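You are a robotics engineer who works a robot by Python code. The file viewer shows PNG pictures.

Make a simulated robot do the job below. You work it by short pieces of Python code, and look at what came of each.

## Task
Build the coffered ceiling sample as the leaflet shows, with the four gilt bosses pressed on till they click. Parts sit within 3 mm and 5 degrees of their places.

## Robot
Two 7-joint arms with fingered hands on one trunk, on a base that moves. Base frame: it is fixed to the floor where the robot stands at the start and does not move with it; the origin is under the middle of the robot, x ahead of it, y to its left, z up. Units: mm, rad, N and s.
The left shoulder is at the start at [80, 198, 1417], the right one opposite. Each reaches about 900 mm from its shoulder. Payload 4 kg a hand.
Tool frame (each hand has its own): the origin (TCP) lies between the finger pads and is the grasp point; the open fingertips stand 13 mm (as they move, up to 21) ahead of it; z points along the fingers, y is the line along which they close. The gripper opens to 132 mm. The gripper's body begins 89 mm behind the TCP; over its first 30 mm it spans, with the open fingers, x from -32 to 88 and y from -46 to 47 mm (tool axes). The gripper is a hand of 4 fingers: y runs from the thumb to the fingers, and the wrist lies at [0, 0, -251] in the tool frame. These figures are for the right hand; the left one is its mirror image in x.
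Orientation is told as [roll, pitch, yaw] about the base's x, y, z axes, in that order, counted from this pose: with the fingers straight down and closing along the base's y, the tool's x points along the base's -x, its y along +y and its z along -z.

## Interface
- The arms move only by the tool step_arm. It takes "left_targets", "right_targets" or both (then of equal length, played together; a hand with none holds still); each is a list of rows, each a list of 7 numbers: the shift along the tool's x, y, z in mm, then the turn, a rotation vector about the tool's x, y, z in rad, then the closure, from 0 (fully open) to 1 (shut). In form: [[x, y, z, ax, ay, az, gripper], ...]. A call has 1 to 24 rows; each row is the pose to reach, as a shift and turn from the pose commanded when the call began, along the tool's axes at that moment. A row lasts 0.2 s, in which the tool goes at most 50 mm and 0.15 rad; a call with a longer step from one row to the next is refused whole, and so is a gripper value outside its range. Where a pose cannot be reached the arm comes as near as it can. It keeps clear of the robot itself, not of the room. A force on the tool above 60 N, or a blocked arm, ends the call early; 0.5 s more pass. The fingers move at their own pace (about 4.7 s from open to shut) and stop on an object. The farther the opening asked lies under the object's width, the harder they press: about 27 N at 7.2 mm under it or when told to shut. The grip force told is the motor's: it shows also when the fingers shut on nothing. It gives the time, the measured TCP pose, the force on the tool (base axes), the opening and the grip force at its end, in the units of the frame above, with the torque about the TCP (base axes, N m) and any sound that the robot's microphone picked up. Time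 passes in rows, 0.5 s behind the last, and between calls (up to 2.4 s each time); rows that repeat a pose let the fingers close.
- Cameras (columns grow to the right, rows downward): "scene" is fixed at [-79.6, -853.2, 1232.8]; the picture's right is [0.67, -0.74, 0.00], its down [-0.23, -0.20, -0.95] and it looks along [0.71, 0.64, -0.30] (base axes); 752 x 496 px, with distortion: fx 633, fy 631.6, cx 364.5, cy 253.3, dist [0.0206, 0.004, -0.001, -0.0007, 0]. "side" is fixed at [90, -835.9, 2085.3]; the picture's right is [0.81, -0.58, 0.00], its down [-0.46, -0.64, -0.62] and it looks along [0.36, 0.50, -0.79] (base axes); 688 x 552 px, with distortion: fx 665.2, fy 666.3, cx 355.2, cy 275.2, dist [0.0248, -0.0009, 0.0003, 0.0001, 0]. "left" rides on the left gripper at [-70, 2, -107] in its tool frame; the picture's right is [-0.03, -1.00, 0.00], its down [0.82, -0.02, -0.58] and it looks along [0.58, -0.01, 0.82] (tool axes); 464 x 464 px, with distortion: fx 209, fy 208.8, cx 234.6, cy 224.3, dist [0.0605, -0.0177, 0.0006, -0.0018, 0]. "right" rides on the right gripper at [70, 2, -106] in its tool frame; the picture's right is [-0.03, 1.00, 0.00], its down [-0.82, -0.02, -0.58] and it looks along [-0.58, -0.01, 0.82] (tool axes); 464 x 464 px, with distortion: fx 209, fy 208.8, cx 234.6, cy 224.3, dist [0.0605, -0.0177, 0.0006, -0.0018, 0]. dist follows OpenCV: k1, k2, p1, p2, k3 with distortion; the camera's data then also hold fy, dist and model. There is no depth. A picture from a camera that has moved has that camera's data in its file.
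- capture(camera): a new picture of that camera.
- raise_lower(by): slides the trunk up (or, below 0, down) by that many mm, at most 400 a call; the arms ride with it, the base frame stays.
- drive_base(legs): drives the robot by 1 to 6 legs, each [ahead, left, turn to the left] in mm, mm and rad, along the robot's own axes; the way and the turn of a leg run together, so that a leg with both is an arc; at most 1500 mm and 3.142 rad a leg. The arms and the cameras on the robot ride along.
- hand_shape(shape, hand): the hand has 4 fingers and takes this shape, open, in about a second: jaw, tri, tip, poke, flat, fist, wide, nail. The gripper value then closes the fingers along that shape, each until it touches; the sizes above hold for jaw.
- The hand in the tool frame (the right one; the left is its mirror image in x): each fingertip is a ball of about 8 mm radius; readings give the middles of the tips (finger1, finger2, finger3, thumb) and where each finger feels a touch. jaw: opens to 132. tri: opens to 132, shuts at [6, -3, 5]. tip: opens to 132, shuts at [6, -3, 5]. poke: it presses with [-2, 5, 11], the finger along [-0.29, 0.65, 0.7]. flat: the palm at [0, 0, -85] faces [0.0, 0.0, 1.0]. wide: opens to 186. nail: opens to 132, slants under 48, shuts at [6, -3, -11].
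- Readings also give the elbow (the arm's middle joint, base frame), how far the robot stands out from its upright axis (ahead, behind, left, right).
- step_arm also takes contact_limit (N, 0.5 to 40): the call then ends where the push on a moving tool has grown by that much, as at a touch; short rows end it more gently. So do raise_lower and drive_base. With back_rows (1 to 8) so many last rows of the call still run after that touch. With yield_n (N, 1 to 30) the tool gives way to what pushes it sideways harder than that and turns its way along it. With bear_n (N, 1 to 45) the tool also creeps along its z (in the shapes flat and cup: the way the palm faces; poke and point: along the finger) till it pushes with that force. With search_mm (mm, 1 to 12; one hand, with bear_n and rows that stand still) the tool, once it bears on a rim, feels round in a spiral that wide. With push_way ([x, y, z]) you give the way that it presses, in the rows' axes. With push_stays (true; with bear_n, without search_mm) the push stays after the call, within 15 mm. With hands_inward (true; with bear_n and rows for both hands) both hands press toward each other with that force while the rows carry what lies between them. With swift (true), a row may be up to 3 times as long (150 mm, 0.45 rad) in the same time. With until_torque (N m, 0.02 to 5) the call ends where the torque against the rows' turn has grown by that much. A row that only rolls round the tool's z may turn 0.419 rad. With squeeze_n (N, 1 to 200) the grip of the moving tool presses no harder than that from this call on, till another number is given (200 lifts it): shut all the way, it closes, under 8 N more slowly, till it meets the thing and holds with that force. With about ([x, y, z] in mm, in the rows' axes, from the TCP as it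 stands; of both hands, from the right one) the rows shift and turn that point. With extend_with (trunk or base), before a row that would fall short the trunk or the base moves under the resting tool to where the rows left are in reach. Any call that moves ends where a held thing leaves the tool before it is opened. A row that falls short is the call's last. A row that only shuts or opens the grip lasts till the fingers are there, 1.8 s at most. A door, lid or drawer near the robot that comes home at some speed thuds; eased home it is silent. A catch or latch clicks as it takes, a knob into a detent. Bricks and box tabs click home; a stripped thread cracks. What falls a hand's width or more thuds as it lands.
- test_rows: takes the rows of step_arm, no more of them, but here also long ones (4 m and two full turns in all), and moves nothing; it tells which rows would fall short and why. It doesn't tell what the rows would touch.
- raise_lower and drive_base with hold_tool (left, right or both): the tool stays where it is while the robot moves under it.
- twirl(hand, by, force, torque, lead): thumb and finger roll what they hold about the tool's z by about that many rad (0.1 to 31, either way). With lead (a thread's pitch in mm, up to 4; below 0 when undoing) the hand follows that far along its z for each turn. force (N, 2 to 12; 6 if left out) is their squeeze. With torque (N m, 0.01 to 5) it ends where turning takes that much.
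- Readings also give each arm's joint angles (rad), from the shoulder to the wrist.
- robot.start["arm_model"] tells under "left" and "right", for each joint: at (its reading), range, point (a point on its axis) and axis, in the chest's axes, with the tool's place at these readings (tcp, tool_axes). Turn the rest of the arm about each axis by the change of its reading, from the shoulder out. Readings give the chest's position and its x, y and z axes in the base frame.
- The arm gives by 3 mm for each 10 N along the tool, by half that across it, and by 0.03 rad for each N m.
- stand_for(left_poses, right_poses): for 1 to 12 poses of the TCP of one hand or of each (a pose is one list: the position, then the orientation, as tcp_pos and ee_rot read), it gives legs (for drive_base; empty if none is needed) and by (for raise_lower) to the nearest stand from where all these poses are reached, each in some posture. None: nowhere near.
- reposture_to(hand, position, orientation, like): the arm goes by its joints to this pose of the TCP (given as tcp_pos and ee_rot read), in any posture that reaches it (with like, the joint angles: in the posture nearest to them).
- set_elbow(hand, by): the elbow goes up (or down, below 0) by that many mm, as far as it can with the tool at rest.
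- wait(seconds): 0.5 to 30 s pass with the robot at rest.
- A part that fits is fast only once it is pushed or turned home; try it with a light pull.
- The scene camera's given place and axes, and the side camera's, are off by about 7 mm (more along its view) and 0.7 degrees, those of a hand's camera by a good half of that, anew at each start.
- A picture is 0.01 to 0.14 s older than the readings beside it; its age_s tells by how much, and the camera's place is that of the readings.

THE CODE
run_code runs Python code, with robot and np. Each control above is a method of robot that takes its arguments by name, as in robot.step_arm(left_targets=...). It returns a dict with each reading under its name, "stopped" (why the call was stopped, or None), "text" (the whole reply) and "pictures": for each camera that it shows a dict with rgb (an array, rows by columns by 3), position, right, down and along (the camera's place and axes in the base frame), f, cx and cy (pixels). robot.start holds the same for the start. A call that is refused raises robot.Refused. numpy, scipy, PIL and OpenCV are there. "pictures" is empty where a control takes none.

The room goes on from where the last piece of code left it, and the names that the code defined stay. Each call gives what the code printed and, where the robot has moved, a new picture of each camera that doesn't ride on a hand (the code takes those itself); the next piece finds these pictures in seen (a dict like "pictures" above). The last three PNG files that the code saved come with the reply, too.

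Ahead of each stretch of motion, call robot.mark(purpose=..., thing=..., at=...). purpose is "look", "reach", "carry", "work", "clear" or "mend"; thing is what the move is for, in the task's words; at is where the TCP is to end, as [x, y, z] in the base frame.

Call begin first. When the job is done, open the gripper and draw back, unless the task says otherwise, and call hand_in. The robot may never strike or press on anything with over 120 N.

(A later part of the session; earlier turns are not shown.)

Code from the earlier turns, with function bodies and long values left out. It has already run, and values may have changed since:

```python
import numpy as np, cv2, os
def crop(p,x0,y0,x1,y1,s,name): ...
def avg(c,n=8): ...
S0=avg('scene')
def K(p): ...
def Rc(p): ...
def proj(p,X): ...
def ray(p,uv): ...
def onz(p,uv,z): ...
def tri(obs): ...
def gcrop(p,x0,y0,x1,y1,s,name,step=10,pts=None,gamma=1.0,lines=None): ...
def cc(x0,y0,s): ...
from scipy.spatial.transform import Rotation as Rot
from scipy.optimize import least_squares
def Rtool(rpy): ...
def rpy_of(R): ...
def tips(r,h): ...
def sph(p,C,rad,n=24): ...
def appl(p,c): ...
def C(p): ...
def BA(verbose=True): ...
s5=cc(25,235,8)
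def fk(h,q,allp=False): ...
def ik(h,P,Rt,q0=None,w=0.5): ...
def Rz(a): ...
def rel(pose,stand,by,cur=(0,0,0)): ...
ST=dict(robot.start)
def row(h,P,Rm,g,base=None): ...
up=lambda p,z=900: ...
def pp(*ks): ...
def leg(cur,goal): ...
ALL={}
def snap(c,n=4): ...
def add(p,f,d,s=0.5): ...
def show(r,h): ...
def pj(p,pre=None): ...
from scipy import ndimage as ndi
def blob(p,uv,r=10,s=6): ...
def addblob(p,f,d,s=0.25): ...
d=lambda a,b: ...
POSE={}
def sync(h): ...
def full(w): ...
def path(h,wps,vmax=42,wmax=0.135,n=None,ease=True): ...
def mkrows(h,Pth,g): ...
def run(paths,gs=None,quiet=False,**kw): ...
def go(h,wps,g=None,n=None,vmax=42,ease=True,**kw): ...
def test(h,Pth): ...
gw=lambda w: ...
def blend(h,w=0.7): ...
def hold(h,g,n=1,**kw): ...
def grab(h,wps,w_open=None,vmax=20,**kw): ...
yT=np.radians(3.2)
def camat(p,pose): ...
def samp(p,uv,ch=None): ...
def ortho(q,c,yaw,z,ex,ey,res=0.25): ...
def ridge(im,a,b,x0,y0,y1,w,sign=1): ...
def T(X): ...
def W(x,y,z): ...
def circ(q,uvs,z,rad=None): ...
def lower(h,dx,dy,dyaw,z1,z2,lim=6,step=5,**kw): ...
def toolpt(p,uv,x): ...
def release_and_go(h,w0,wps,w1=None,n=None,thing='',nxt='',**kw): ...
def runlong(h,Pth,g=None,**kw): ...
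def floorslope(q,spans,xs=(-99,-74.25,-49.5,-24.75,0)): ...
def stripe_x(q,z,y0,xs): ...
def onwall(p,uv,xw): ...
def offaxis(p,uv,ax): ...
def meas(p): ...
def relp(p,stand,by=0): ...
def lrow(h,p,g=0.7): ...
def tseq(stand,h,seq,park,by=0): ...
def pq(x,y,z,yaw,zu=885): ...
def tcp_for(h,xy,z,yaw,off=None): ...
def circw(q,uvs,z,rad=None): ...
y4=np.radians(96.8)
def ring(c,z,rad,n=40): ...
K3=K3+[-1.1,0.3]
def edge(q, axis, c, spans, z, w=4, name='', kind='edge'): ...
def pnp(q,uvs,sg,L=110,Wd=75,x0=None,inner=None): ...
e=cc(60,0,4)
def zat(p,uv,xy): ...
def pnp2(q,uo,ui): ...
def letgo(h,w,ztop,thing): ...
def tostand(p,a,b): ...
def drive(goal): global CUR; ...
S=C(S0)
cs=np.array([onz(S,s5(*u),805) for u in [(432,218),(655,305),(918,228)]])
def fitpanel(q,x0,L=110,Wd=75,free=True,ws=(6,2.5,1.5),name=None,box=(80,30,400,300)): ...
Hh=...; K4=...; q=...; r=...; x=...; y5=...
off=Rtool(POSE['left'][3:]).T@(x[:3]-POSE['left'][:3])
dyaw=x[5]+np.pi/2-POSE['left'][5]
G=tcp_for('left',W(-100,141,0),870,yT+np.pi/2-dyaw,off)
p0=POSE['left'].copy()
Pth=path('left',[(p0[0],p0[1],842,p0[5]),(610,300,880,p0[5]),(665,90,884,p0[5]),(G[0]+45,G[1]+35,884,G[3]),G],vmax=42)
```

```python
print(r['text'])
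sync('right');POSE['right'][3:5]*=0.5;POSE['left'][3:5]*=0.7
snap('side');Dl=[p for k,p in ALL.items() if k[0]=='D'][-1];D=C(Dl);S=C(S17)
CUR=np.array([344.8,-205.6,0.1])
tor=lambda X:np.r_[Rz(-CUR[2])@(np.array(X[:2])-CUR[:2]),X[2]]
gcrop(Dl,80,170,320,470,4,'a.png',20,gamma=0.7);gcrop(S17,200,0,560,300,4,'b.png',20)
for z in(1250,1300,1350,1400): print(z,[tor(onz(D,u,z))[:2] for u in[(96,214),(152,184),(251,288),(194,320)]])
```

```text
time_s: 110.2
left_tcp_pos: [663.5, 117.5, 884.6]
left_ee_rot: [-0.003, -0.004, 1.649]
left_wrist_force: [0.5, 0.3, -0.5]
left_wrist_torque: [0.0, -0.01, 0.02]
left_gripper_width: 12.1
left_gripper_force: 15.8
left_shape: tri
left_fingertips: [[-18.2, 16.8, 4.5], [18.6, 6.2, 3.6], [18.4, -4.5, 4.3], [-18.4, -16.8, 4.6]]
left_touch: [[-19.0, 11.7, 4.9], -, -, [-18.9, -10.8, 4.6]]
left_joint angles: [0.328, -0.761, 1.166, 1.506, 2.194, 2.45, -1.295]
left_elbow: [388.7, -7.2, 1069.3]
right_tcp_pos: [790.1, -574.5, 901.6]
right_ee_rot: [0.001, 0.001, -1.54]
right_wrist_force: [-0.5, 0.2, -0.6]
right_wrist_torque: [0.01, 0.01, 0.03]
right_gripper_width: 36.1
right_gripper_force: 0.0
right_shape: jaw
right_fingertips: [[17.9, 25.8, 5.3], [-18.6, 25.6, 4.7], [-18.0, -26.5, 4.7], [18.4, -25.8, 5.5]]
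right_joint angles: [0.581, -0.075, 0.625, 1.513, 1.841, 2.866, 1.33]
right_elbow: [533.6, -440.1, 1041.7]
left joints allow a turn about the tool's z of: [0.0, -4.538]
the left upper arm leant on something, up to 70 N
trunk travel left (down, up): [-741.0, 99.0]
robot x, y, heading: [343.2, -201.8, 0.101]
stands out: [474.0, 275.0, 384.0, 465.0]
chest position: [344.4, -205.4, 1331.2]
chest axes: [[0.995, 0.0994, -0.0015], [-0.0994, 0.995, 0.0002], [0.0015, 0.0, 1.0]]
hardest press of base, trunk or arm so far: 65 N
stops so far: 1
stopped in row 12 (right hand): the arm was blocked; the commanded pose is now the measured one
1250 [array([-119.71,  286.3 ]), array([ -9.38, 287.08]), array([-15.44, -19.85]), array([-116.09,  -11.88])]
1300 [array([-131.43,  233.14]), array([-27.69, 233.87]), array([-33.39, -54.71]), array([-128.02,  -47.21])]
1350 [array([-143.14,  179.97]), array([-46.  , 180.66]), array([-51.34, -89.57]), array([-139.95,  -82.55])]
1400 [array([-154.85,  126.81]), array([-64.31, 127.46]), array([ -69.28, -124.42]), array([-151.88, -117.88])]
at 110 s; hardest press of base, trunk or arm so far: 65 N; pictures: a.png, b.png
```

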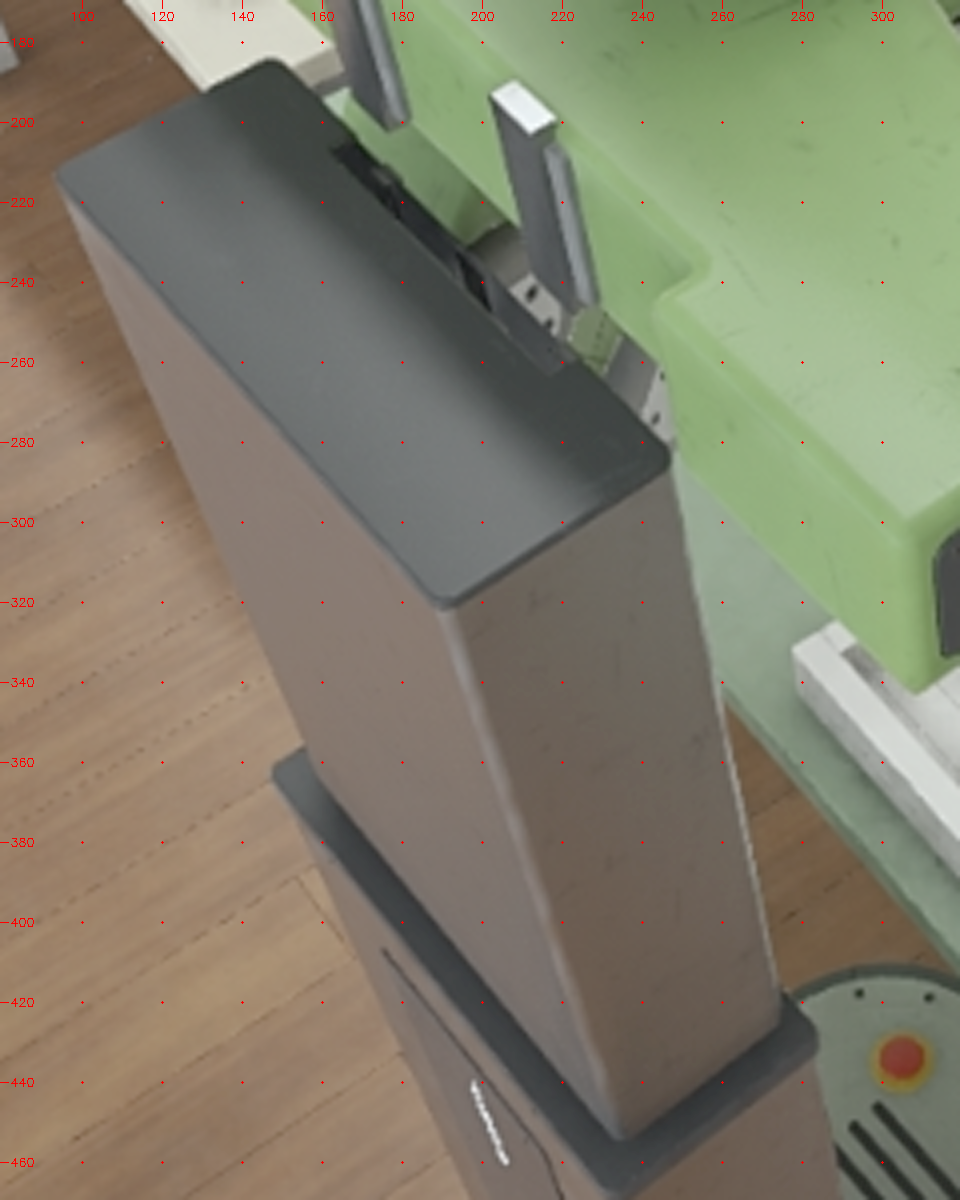

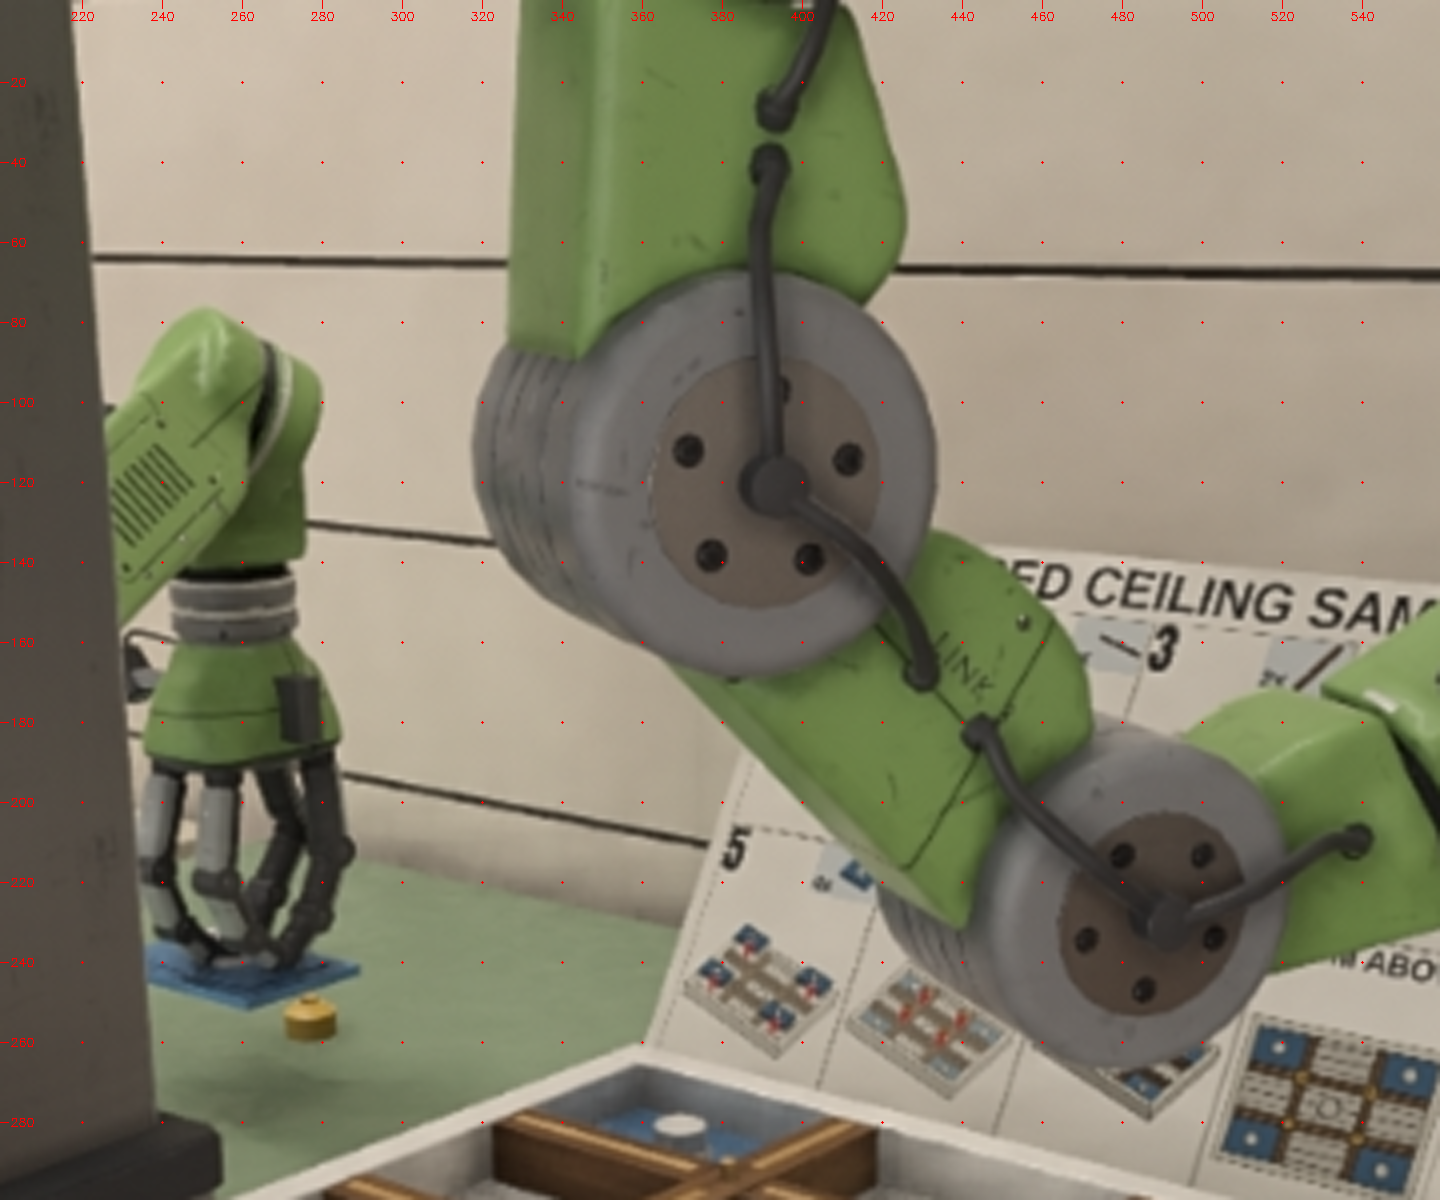

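```python
def colclear(h,q):
    P_,R_,pts=fk(h,q,True);a=q[0]*(1 if h=='left' else -1);u=np.array([np.cos(a),np.sin(a)]);v=np.array([-u[1],u[0]]);best=1e9
    for j,rad in((2,52),(3,50)):
        for s in np.linspace(-1,1,11):
            for X in(pts[j][:2]-rad*u+s*46*v,pts[j][:2]+s*rad*u+46*v,pts[j][:2]+s*rad*u-46*v):
                d=np.array([X[0]+82,abs(X[1])-111]);best=min(best,np.linalg.norm(np.maximum(d,0))+min(d.max(),0)-15)
    return best
def predict(h,Pth,q0=None,stand=None,cz=None):
    stand=CUR if stand is None else stand;cz=cz or ST['chest position'][2]
    q=np.array(ST[h+'_joint angles'] if q0 is None else q0);out=[];Q=[]
    for p in Pth:
        Pc=np.r_[Rz(-stand[2])@(p[:2]-stand[:2]),p[2]-cz];q,er=ik(h,Pc,Rtool([0,0,p[5]-stand[2]]),q,w=1);out.append(colclear(h,q));Q.append(q)
    return np.round(out),np.array(Q)
print('now',colclear('left',ST['left_joint angles']),'start right',colclear('right',robot.start['right_joint angles']),'Bpick',colclear('left',L15['st']['left_joint angles']))
c,Q=predict('left',Pth,L27['st']['left_joint angles']);print(c,Q[10],Q[11])
p0=POSE['left'].copy()
Pth=path('left',[(735,118,886,p0[5]),(745,-20,886,p0[5]),(665,-150,885,G[3]),(G[0]+30,G[1]-2,883,G[3]),G],vmax=36)
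c,Q=predict('left',Pth);print(c,Q[-1]);test('left',Pth);print(Pth[:,:3])
```

```text
now -2.426862781016906 start right -2.8772582276494703 Bpick 21.80872055098058
[ 71.  62.  51.  40.  31.  20.  14.   9.   2.  -5.  -4.  19.  42.  65.  87. 105. 118. 131. 139.] [ 0.18 -0.82  1.18  1.53  2.21  2.43 -1.14] [ 0.04 -0.87  1.15  1.62  2.2   2.44 -1.01]
[  5.  22.  32.  30.  34.  44.  55.  67.  80.  90. 100. 107. 112. 117. 121. 130. 138.] [-1.15 -0.82  0.72  2.04  2.15  2.51  0.12]
17 every row is in reach
[[ 680.41  117.72  884.94]
 [ 714.23  117.96  885.63]
 [ 738.85  105.89  886.  ]
 [ 742.02   72.22  886.  ]
 [ 743.73   38.43  886.  ]
 [ 744.72    4.61  886.  ]
 [ 744.45  -29.19  885.99]
 [ 735.97  -61.86  885.89]
 [ 721.29  -92.29  885.71]
 [ 702.06 -120.08  885.47]
 [ 677.65 -143.35  885.16]
 [ 646.24 -155.3   884.81]
 [ 613.03 -161.71  884.54]
 [ 579.51 -166.25  884.19]
 [ 545.82 -169.19  883.58]
 [ 512.7  -169.37  878.73]
 [ 498.32 -167.76  870.  ]]
at 110 s; hardest press of base, trunk or arm so far: 65 N; pictures: scene, side
```

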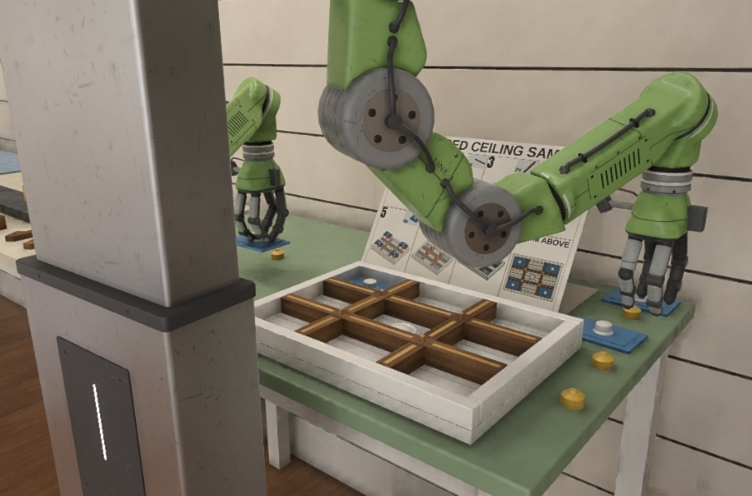

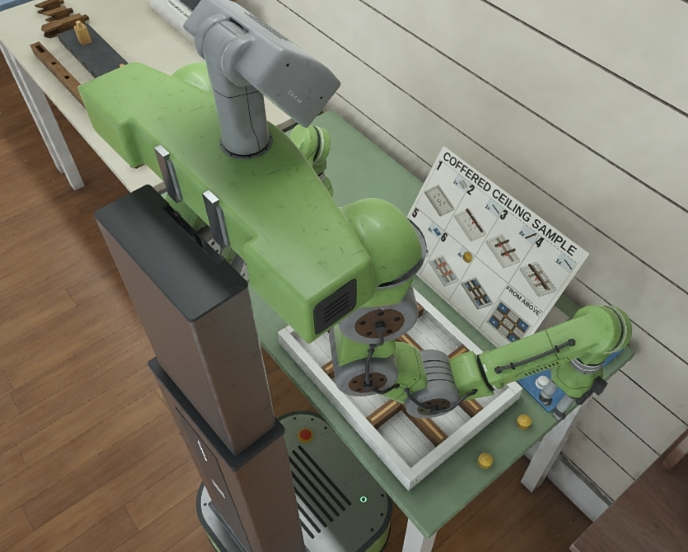

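```python
def safe(h,Pth,lim=12):
    c,Q=predict(h,Pth);ok=test(h,Pth);print('column clearance',c.min(),c[-1]);return ok and c.min()>=lim
robot.mark(purpose='carry',thing='second blue panel',at=list(G[:3]))
r=run({'left':Pth})
snap('left');snap('scene');meas(L29);q=camat(L29,POSE['left'])
if not r['stopped']:
    x=fitpanel(q,np.r_[W(-100,141,855),0,0,yT],name='a.png',box=(60,0,420,330));print(T(x[:3]))
    gcrop(S18,240,250,400,350,8,'b.png',20)
    for z in(848,850):
        edge(q,'x',-50,[145,160,175,186,20,-10],z,8,'B stripe','ridge');edge(q,'x',-159,[130,150,180,205],z,name='rim out')
        edge(q,'y',216,[-150,-120,-90,-60,-30],z,4,name='rim out');edge(q,'y',61,[-115,-100,-85],z,name='D far edge');edge(q,'y',196,[-30,-15,0],z,4,name='rim in')
```

```text
114.1 stopped None
left_tcp_pos: [497.4, -168.3, 871.0]
left_ee_rot: [-0.008, -0.004, 1.635]
left_wrist_force: [-0.5, -0.2, -0.8]
left_wrist_torque: [0.0, 0.02, 0.0]
left_gripper_width: 11.7
left_gripper_force: 7.4
left_fingertips: [[-17.8, 17.6, 5.0], [18.6, 6.2, 3.6], [18.6, -4.9, 4.3], [-18.4, -16.8, 4.6]]
left_touch: [[-18.9, 11.7, 4.6], -, -, [-19.8, -11.7, 4.7]]
left_joint angles: [-1.169, -0.813, 0.7, 2.054, 2.128, 2.525, 0.126]
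left joints allow a turn about the tool's z of: [3.316, -3.142]
the left upper arm leant on something, up to 30 N
chest position: [343.9, -205.9, 1331.2]
hardest press of base, trunk or arm so far: 65 N
stops so far: 1
meas-cmd [-0.78 -0.18  0.43] [-6.89 -4.48  3.48]
panel [ 495.35 -147.84  854.87] [-0.12 -0.69  3.31] n [21, 20, 28, 0] rms 0.01
[-100.13  141.38  854.87]
B stripe x [-50.8  -50.75 -50.75 -50.75 -50.95 -50.85] mean -50.81 yaw -0.8
rim out x [-159.2 -159.  -158.7 -158.6] mean -158.88 yaw -8.2
rim out y [212.6 213.1 213.1 213.1 214.6] mean 213.30 yaw 13.3
D far edge y [62.5 62.6 62.6] mean 62.57 yaw 3.3
rim in y [198.3 196.5 196.4] mean 197.07 yaw -63.3
B stripe x [-51.55 -51.55 -51.55 -51.55 -51.65 -51.65] mean -51.58 yaw -0.6
rim out x [-158.3 -162.5 -157.9 -157.7] mean -159.10 yaw -29.7
rim out y [212.2 212.7 212.8 212.6 214.5] mean 212.96 yaw 15.0
D far edge y [64.4 64.4 64.4] mean 64.40 yaw 0.0
rim in y [198.2 196.4 196.3] mean 196.97 yaw -63.3
at 114 s; hardest press of base, trunk or arm so far: 65 N; pictures: scene, side, a.png, b.png
```

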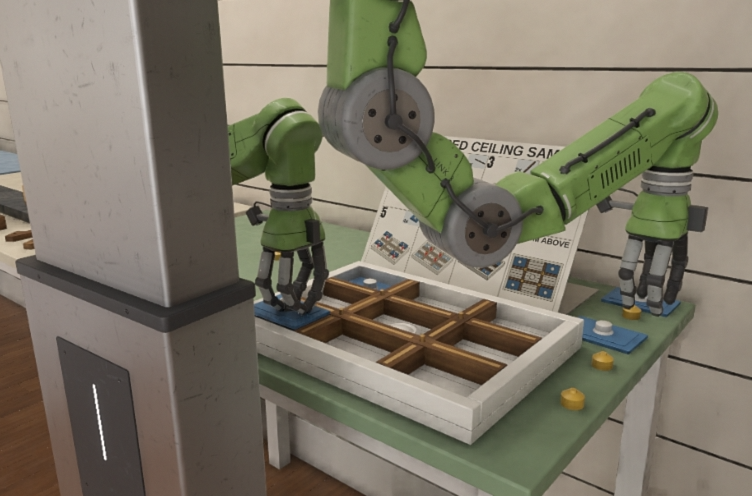

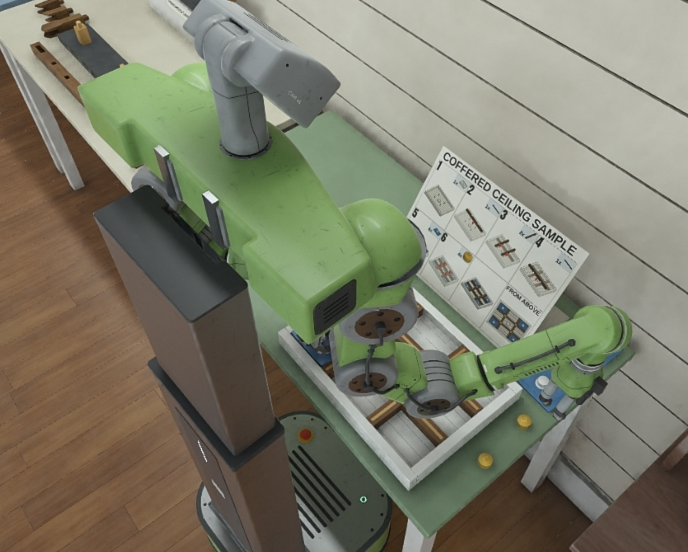

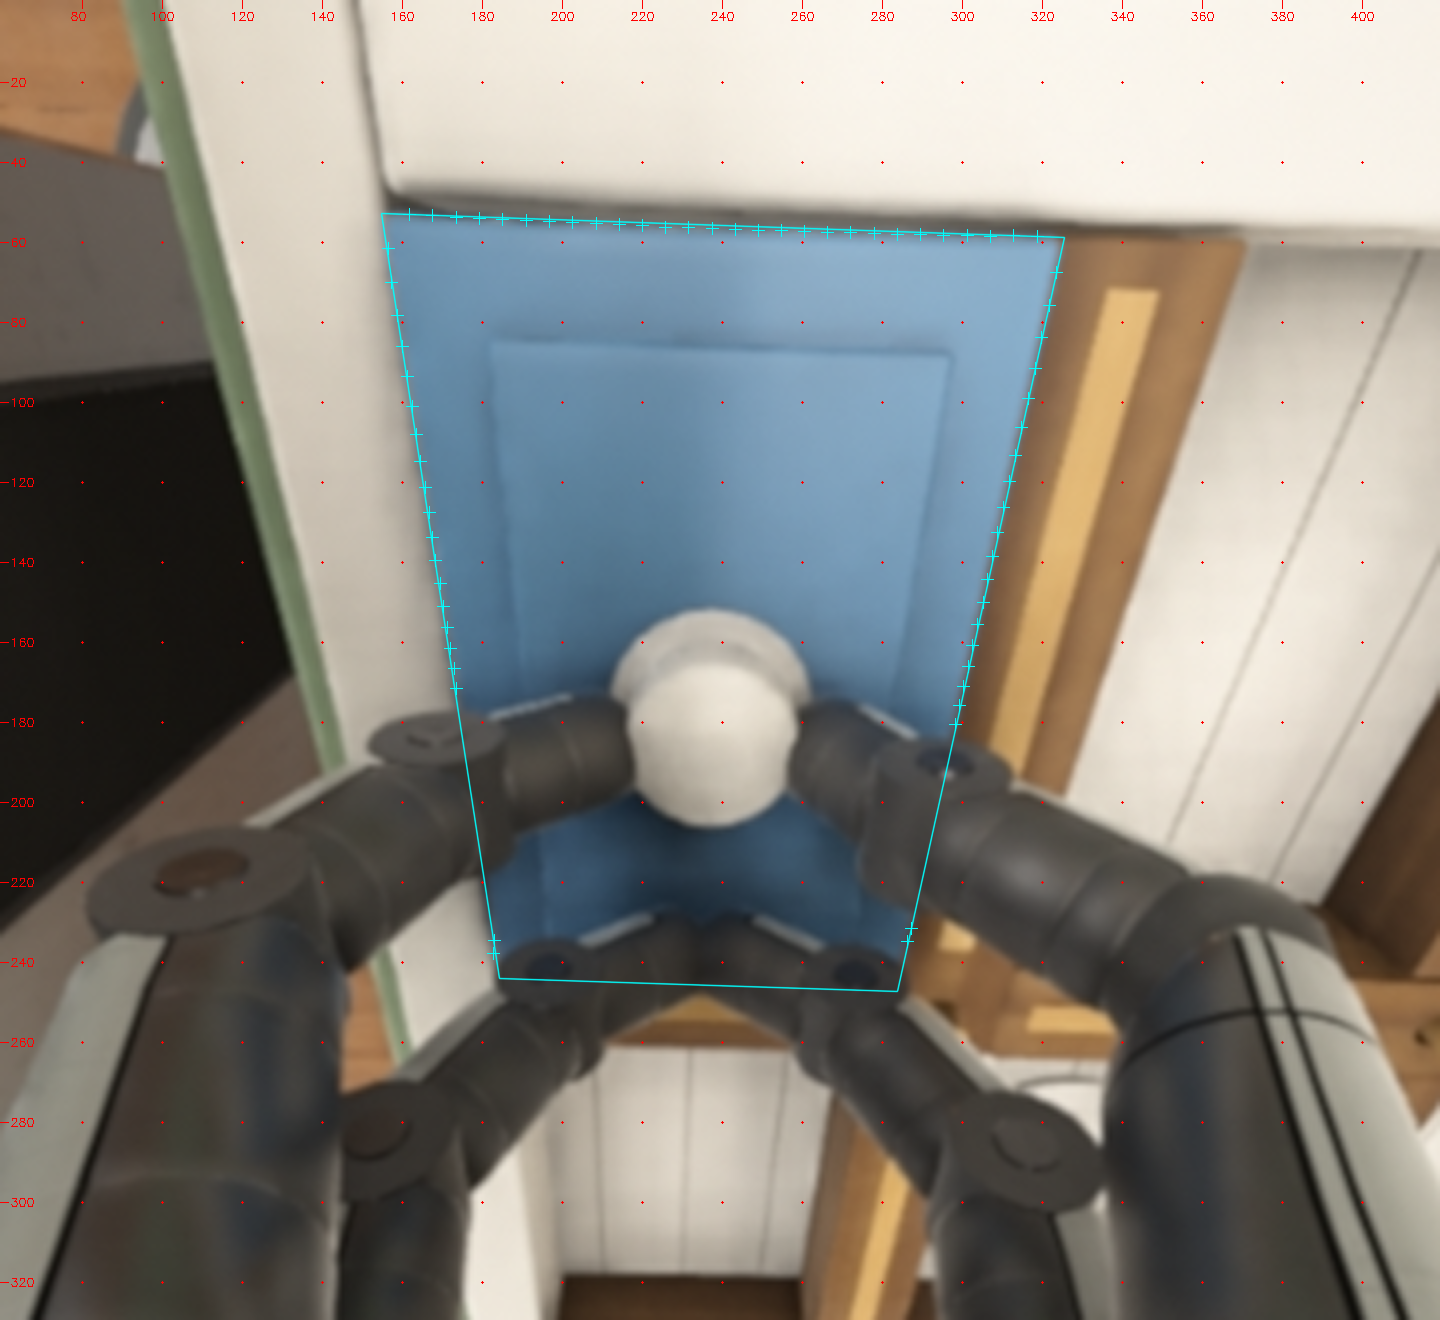

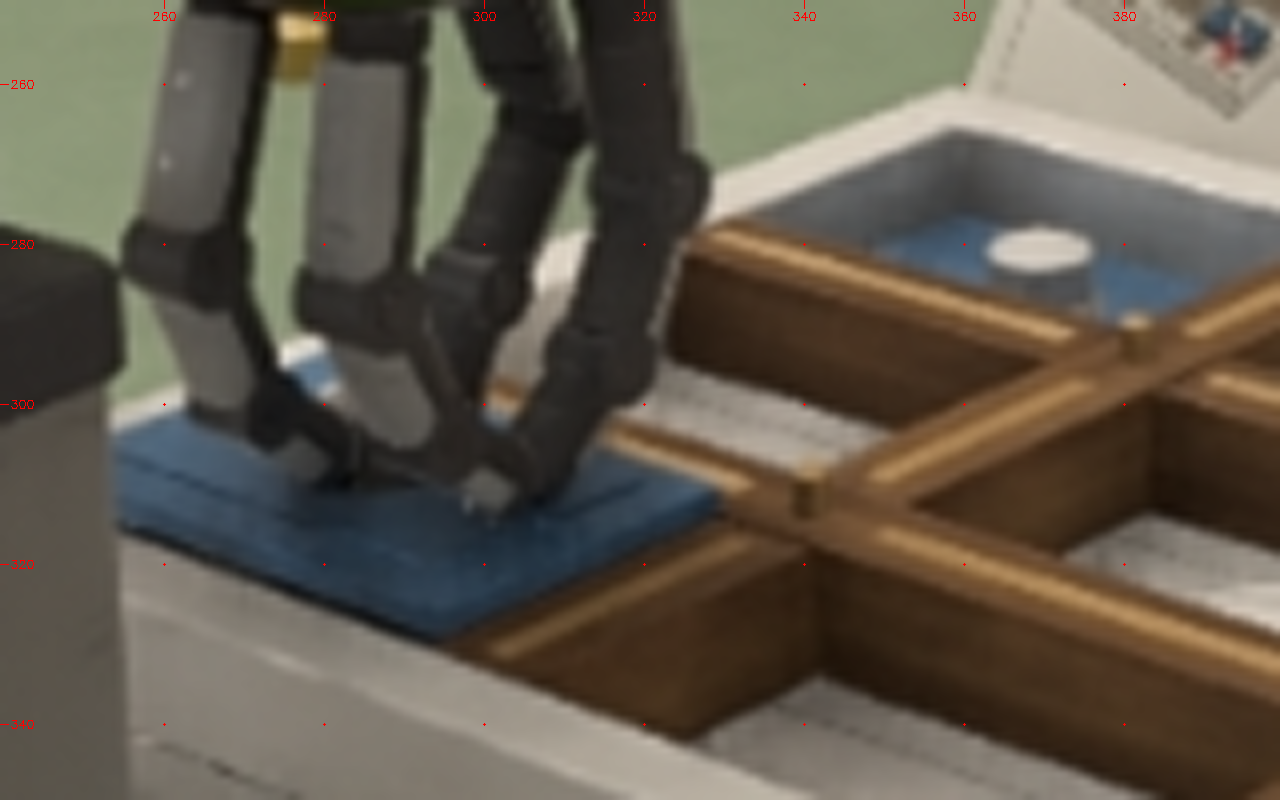

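```python
edge(q,'y',199,[-130,-110,-90,-70,-50],847.7,1.6,name='rim in');print([T(onz(q,e(*u),847.7)) for u in[(357,20),(381,160)]])
robot.mark(purpose='carry',thing='second blue panel',at=[POSE['left'][0]-1,POSE['left'][1]+1,843])
r=lower('left',-0.8,0.7,-0.003,868.5,837,lim=3.5,step=4)
snap('left');meas(L30);q=camat(L30,POSE['left'])
gcrop(L30,60,0,420,330,4,'a.png',20,gamma=0.8)
```

```text
rim in y [199.  198.7 198.7 198.5 198.2] mean 198.62 yaw -9.0
[array([-139.01,  211.91,  847.7 ]), array([-138.74,  201.14,  847.7 ])]
115.4 stopped stopped in row 4 (left hand): the force on the tool changed by as much as was asked; the commanded pose now lies on the row's line, as far along as the tool got
left_tcp_pos: [497.9, -166.5, 870.5]
left_ee_rot: [-0.006, -0.004, 1.635]
left_wrist_force: [-0.2, 0.7, -0.6]
left_wrist_torque: [0.02, -0.04, -0.03]
left_gripper_width: 12.6
left_gripper_force: 9.4
left_fingertips: [[-18.5, 17.3, 5.9], [18.6, 6.2, 3.6], [18.6, -4.9, 4.3], [-18.4, -16.8, 4.6]]
left_touch: [[-18.7, 11.8, 5.4], -, -, [-18.6, -11.1, 5.3]]
left_joint angles: [-1.164, -0.815, 0.696, 2.056, 2.133, 2.522, 0.124]
left joints allow a turn about the tool's z of: [3.316, -3.142]
chest position: [343.5, -204.9, 1331.3]
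hardest press of base, trunk or arm so far: 65 N
stops so far: 1
stopped in row 4 (left hand): the force on the tool changed by as much as was asked; the commanded pose now lies on the row's line, as far along as the tool got
meas-cmd [ 0.15  0.33 -1.33] [-3.75 -3.82  6.76]
at 115 s; hardest press of base, trunk or arm so far: 65 N; pictures: scene, side, a.png
```

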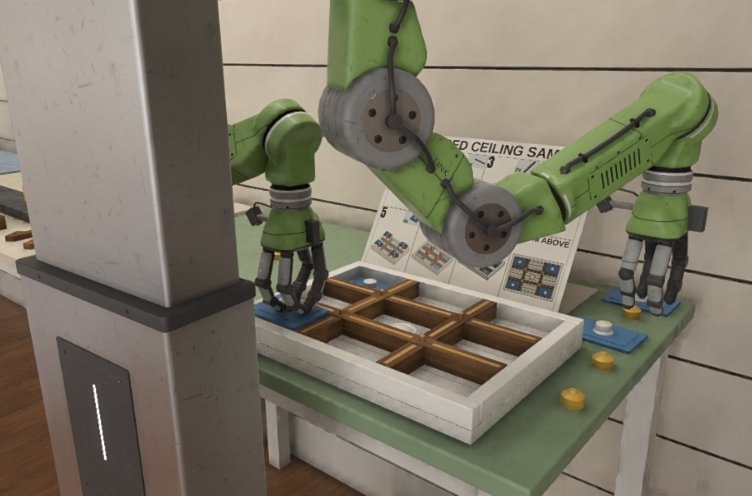

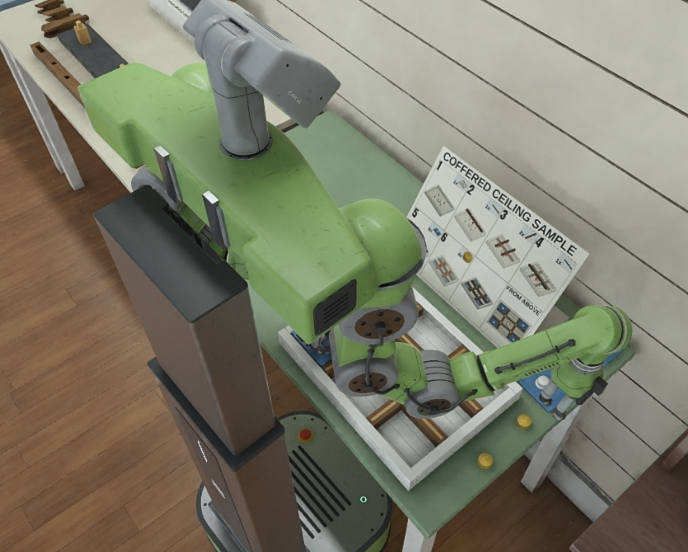

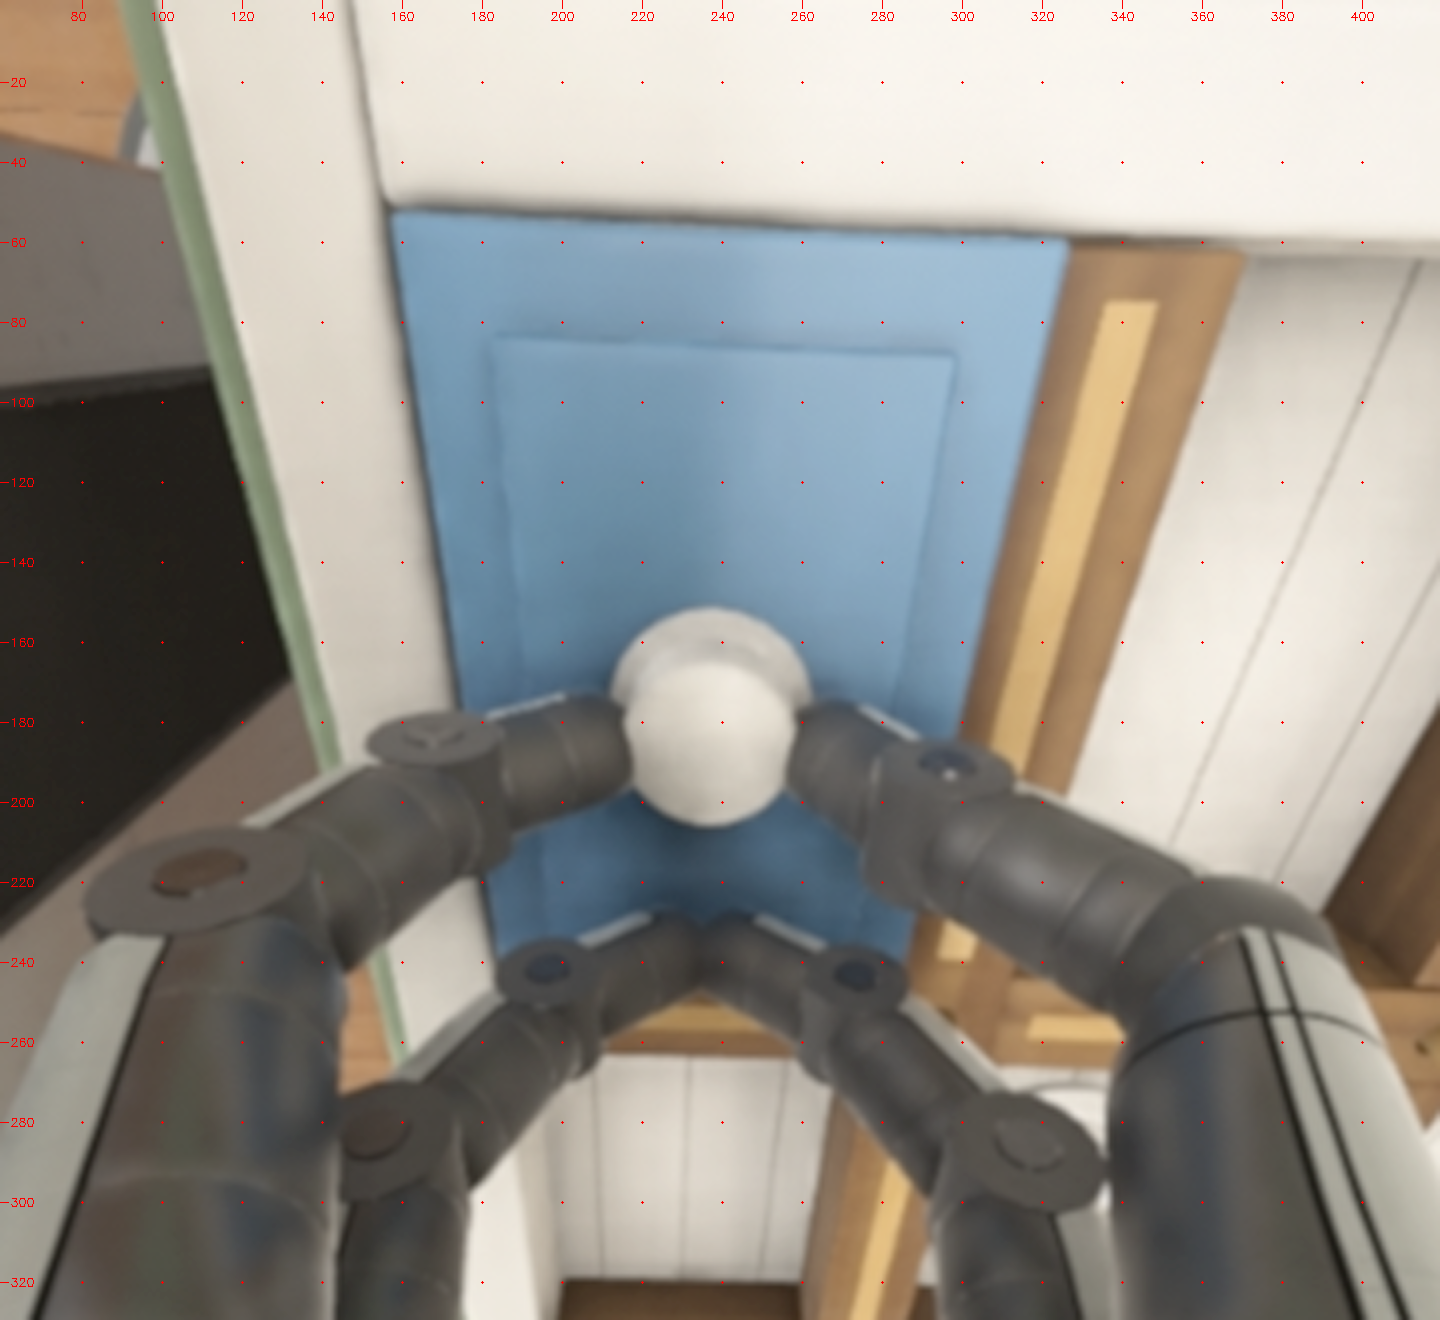

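```python
POSE['left'][2]=869.5;q=camat(L30,POSE['left'])
x=fitpanel(q,np.r_[W(-100,142,855),0,0,yT],name='a.png',box=(60,0,420,330));print(T(x[:3]),1000*(x[5]-yT))
zp=x[2]
edge(q,'x',-138,[148,160,175,190],zp,2.5,name='panel');edge(q,'x',-63,[148,160,175,190],zp,2.5,name='panel');edge(q,'y',196.5,[-130,-100,-70],zp,1.3,name='panel')
for z in(848,850):
    edge(q,'x',-51,[145,160,175,186,20,-10],z,8,'B stripe','ridge');edge(q,'x',-39,[145,160,175,186],z,name='B far edge');edge(q,'x',-159,[130,150,180,205],z,2.5,name='rim out')
    edge(q,'y',62,[-115,-100,-85],z,name='D far edge');edge(q,'y',74,[-28,-20],z,7,'D stripe','ridge');edge(q,'y',198.5,[-130,-110,-90,-70,-50,-30],z,1.3,name='rim in')
    print([T(onz(q,e(*u),z)) for u in[(352,20),(378,160)]])
snap('scene');gcrop(S19,250,285,350,340,12,'b.png',10,gamma=0.7)
```

```text
panel [ 494.8  -147.04  854.67] [-0.21 -2.02  2.82] n [22, 17, 28, 0] rms 0.01
[-100.64  142.21  854.67] -6.694271942605128
panel x [-139.1 -138.7 -138.7 -138.6] mean -138.77 yaw -10.3
panel x [-62.8 -62.9 -62.7 -62.7] mean -62.77 yaw -3.7
panel y [197.2 197.1 196.8] mean 197.03 yaw -6.7
B stripe x [-51.55 -51.45 -51.35 -51.4  -51.9  -52.  ] mean -51.61 yaw -3.2
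B far edge x [-39.8 -39.7 -39.6 -39.6] mean -39.67 yaw -5.2
rim out x [-160.4 -160.1 -159.8 -159.6] mean -159.97 yaw -10.5
D far edge y [61.3 61.2 61.1] mean 61.20 yaw -6.7
D stripe y [72.4 72.6] mean 72.50 yaw 25.0
rim in y [198.8 198.9 198.4 198.3 197.7 197.7] mean 198.30 yaw -13.1
[array([-139.83,  212.58,  848.  ]), array([-139.41,  201.88,  848.  ])]
B stripe x [-52.35 -52.25 -52.2  -52.2  -52.65 -52.85] mean -52.42 yaw -3.2
B far edge x [-40.8 -40.7 -40.6 -40.5] mean -40.65 yaw -7.2
rim out x [-159.5 -159.2 -158.9 -158.7] mean -159.07 yaw -10.5
D far edge y [63.4 63.2 63.2] mean 63.27 yaw -6.7
D stripe y [74.25 74.35] mean 74.30 yaw 12.5
rim in y [198.7 198.8 198.3 198.2 197.7 197.6] mean 198.22 yaw -12.7
[array([-139.24,  212.24,  850.  ]), array([-138.82,  201.71,  850.  ])]
at 115 s; hardest press of base, trunk or arm so far: 65 N; pictures: a.png, b.png
```

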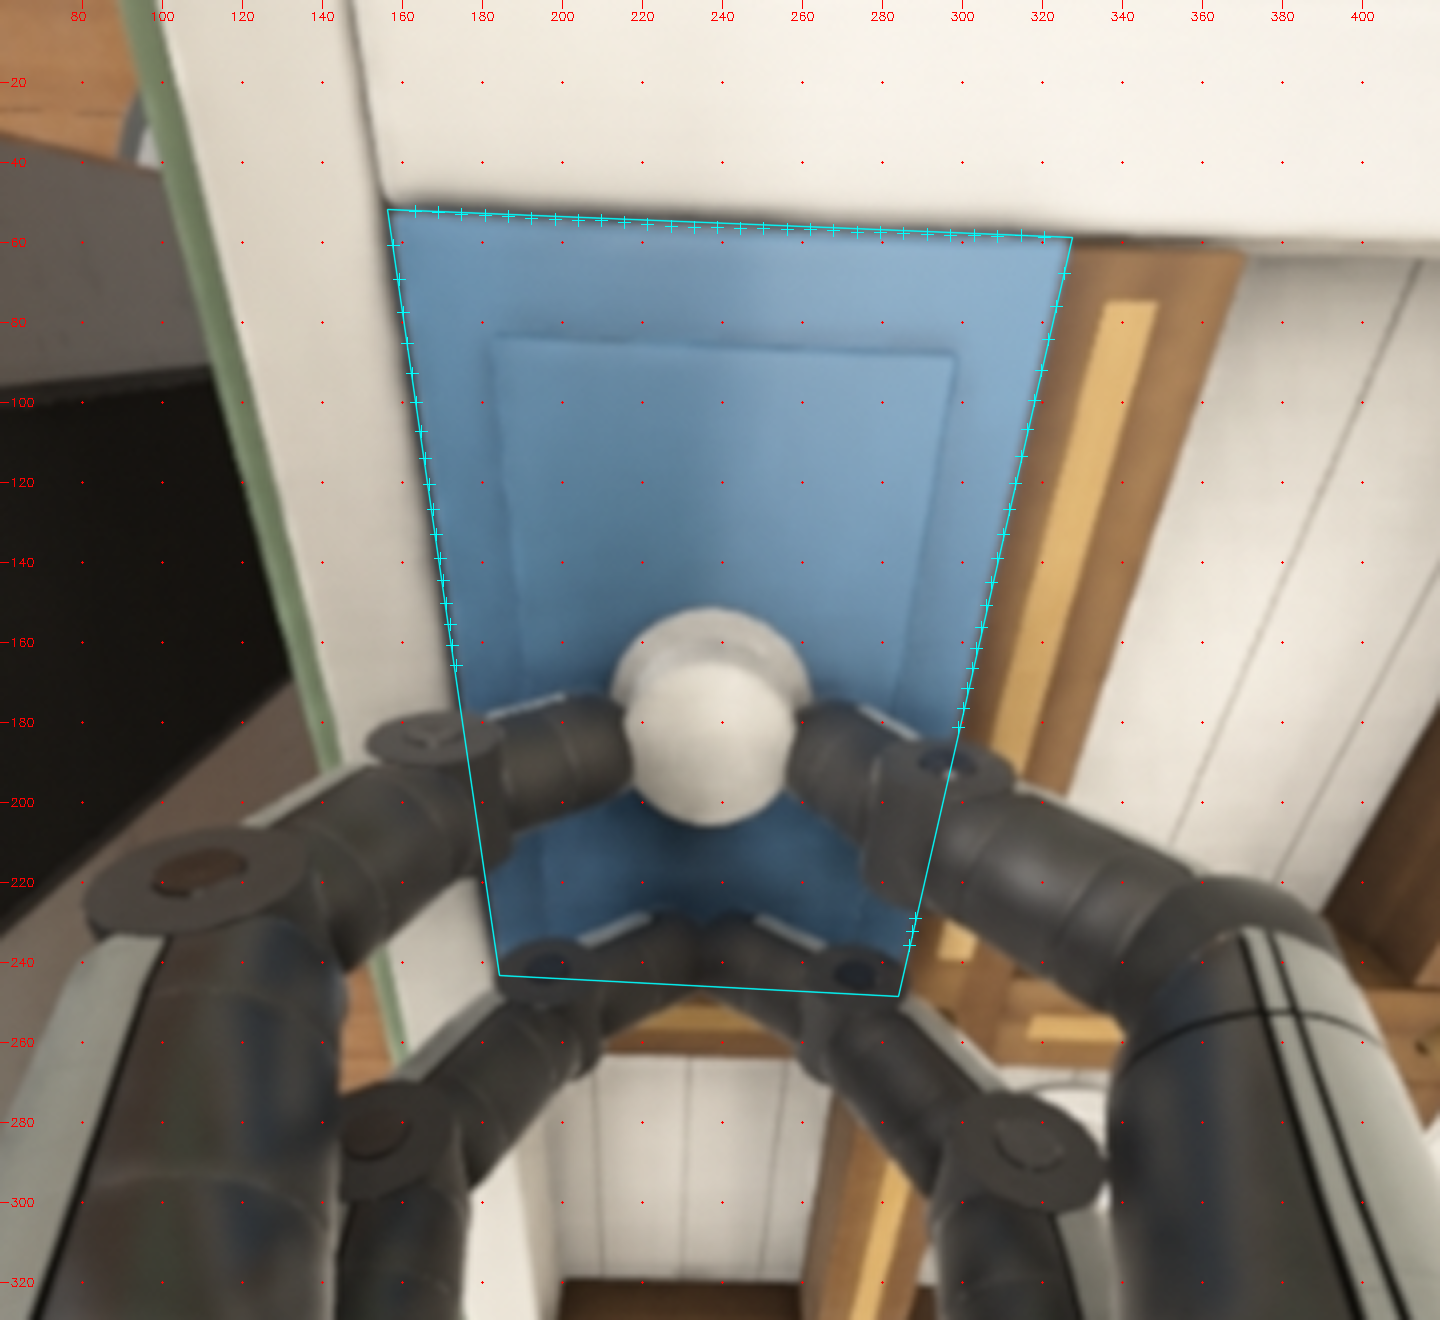

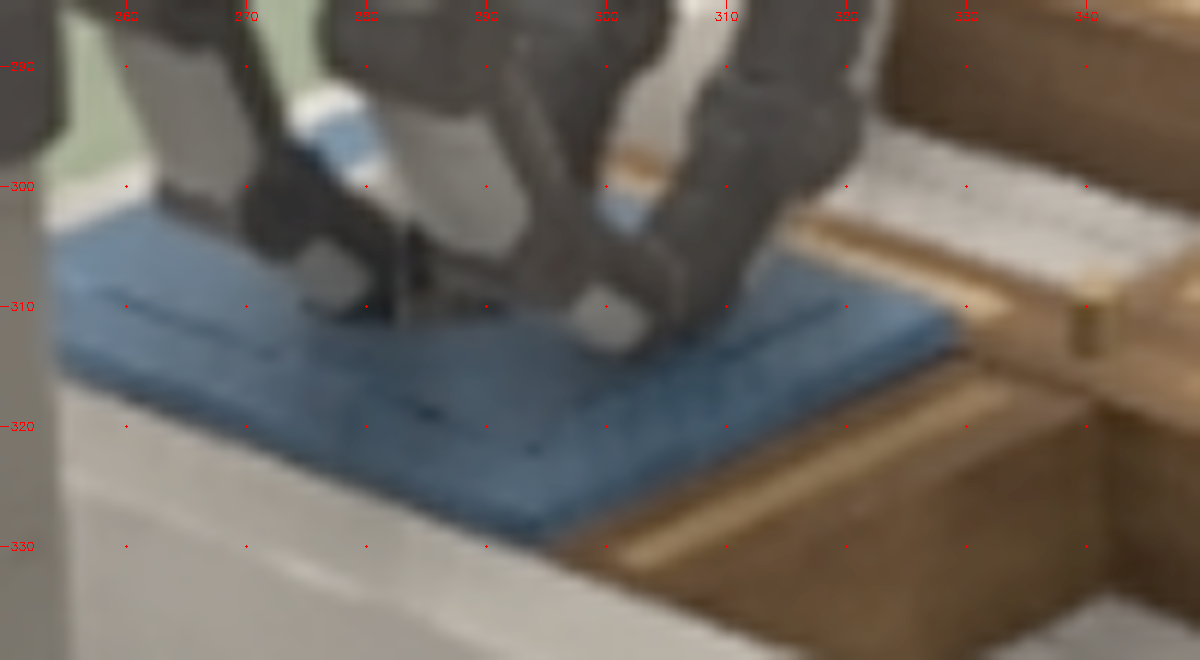

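```python
def lower(h,dx,dy,dyaw,z1,z2,lim=6,step=5,drp=(0,0),**kw):
    p=POSE[h].copy();p[:2]+=Rz(yT)@[dx,dy];p[5]+=dyaw
    R1_=Rot.from_rotvec(np.r_[Rz(yT)@np.array(drp,float),0]).as_matrix()@Rtool(p[3:]);p[3:5]=rpy_of(R1_)[:2]
    n=int(np.ceil((z1-z2)/step));Pth=np.array([np.r_[p[:2],z,p[3:]] for z in np.r_[(POSE[h][2]+z1)/2,np.linspace(z1,z2,n+1)]])
    r=run({h:Pth},contact_limit=lim,**kw)
    POSE[h][[0,1,3,4,5]]=p[[0,1,3,4,5]]
    return r
robot.mark(purpose='carry',thing='second blue panel',at=[POSE['left'][0]-1,POSE['left'][1],843])
r=lower('left',-0.9,-0.1,0.0,868.5,837,lim=3.5,step=4,drp=(0,0.026))
snap('left');meas(L31);q=camat(L31,POSE['left'])
gcrop(L31,60,0,420,330,4,'a.png',20,gamma=0.8)
```

```text
117.9 stopped stopped in row 10 (left hand): the force on the tool changed by as much as was asked; the commanded pose now lies on the row's line, as far along as the tool got
left_tcp_pos: [498.2, -168.6, 843.3]
left_ee_rot: [0.023, -0.01, 1.634]
left_wrist_force: [0.1, 0.1, 0.3]
left_wrist_torque: [-0.02, 0.06, 0.0]
left_gripper_width: 11.5
left_gripper_force: 9.8
left_fingertips: [[-17.9, 16.2, 5.0], [18.6, 6.2, 3.6], [18.6, -4.9, 4.3], [-18.7, -17.1, 5.1]]
left_touch: [[-18.5, 11.6, 4.5], -, -, [-19.4, -11.0, 4.7]]
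left_joint angles: [-1.141, -0.757, 0.599, 2.035, 2.229, 2.428, 0.18]
left joints allow a turn about the tool's z of: [3.316, -2.967]
chest position: [343.4, -204.9, 1331.3]
hardest press of base, trunk or arm so far: 65 N
stops so far: 1
stopped in row 10 (left hand): the force on the tool changed by as much as was asked; the commanded pose now lies on the row's line, as far along as the tool got
meas-cmd [ 0.75 -1.26  0.46] [-3.21 -9.08  5.63]
at 118 s; hardest press of base, trunk or arm so far: 65 N; pictures: scene, side, a.png
```

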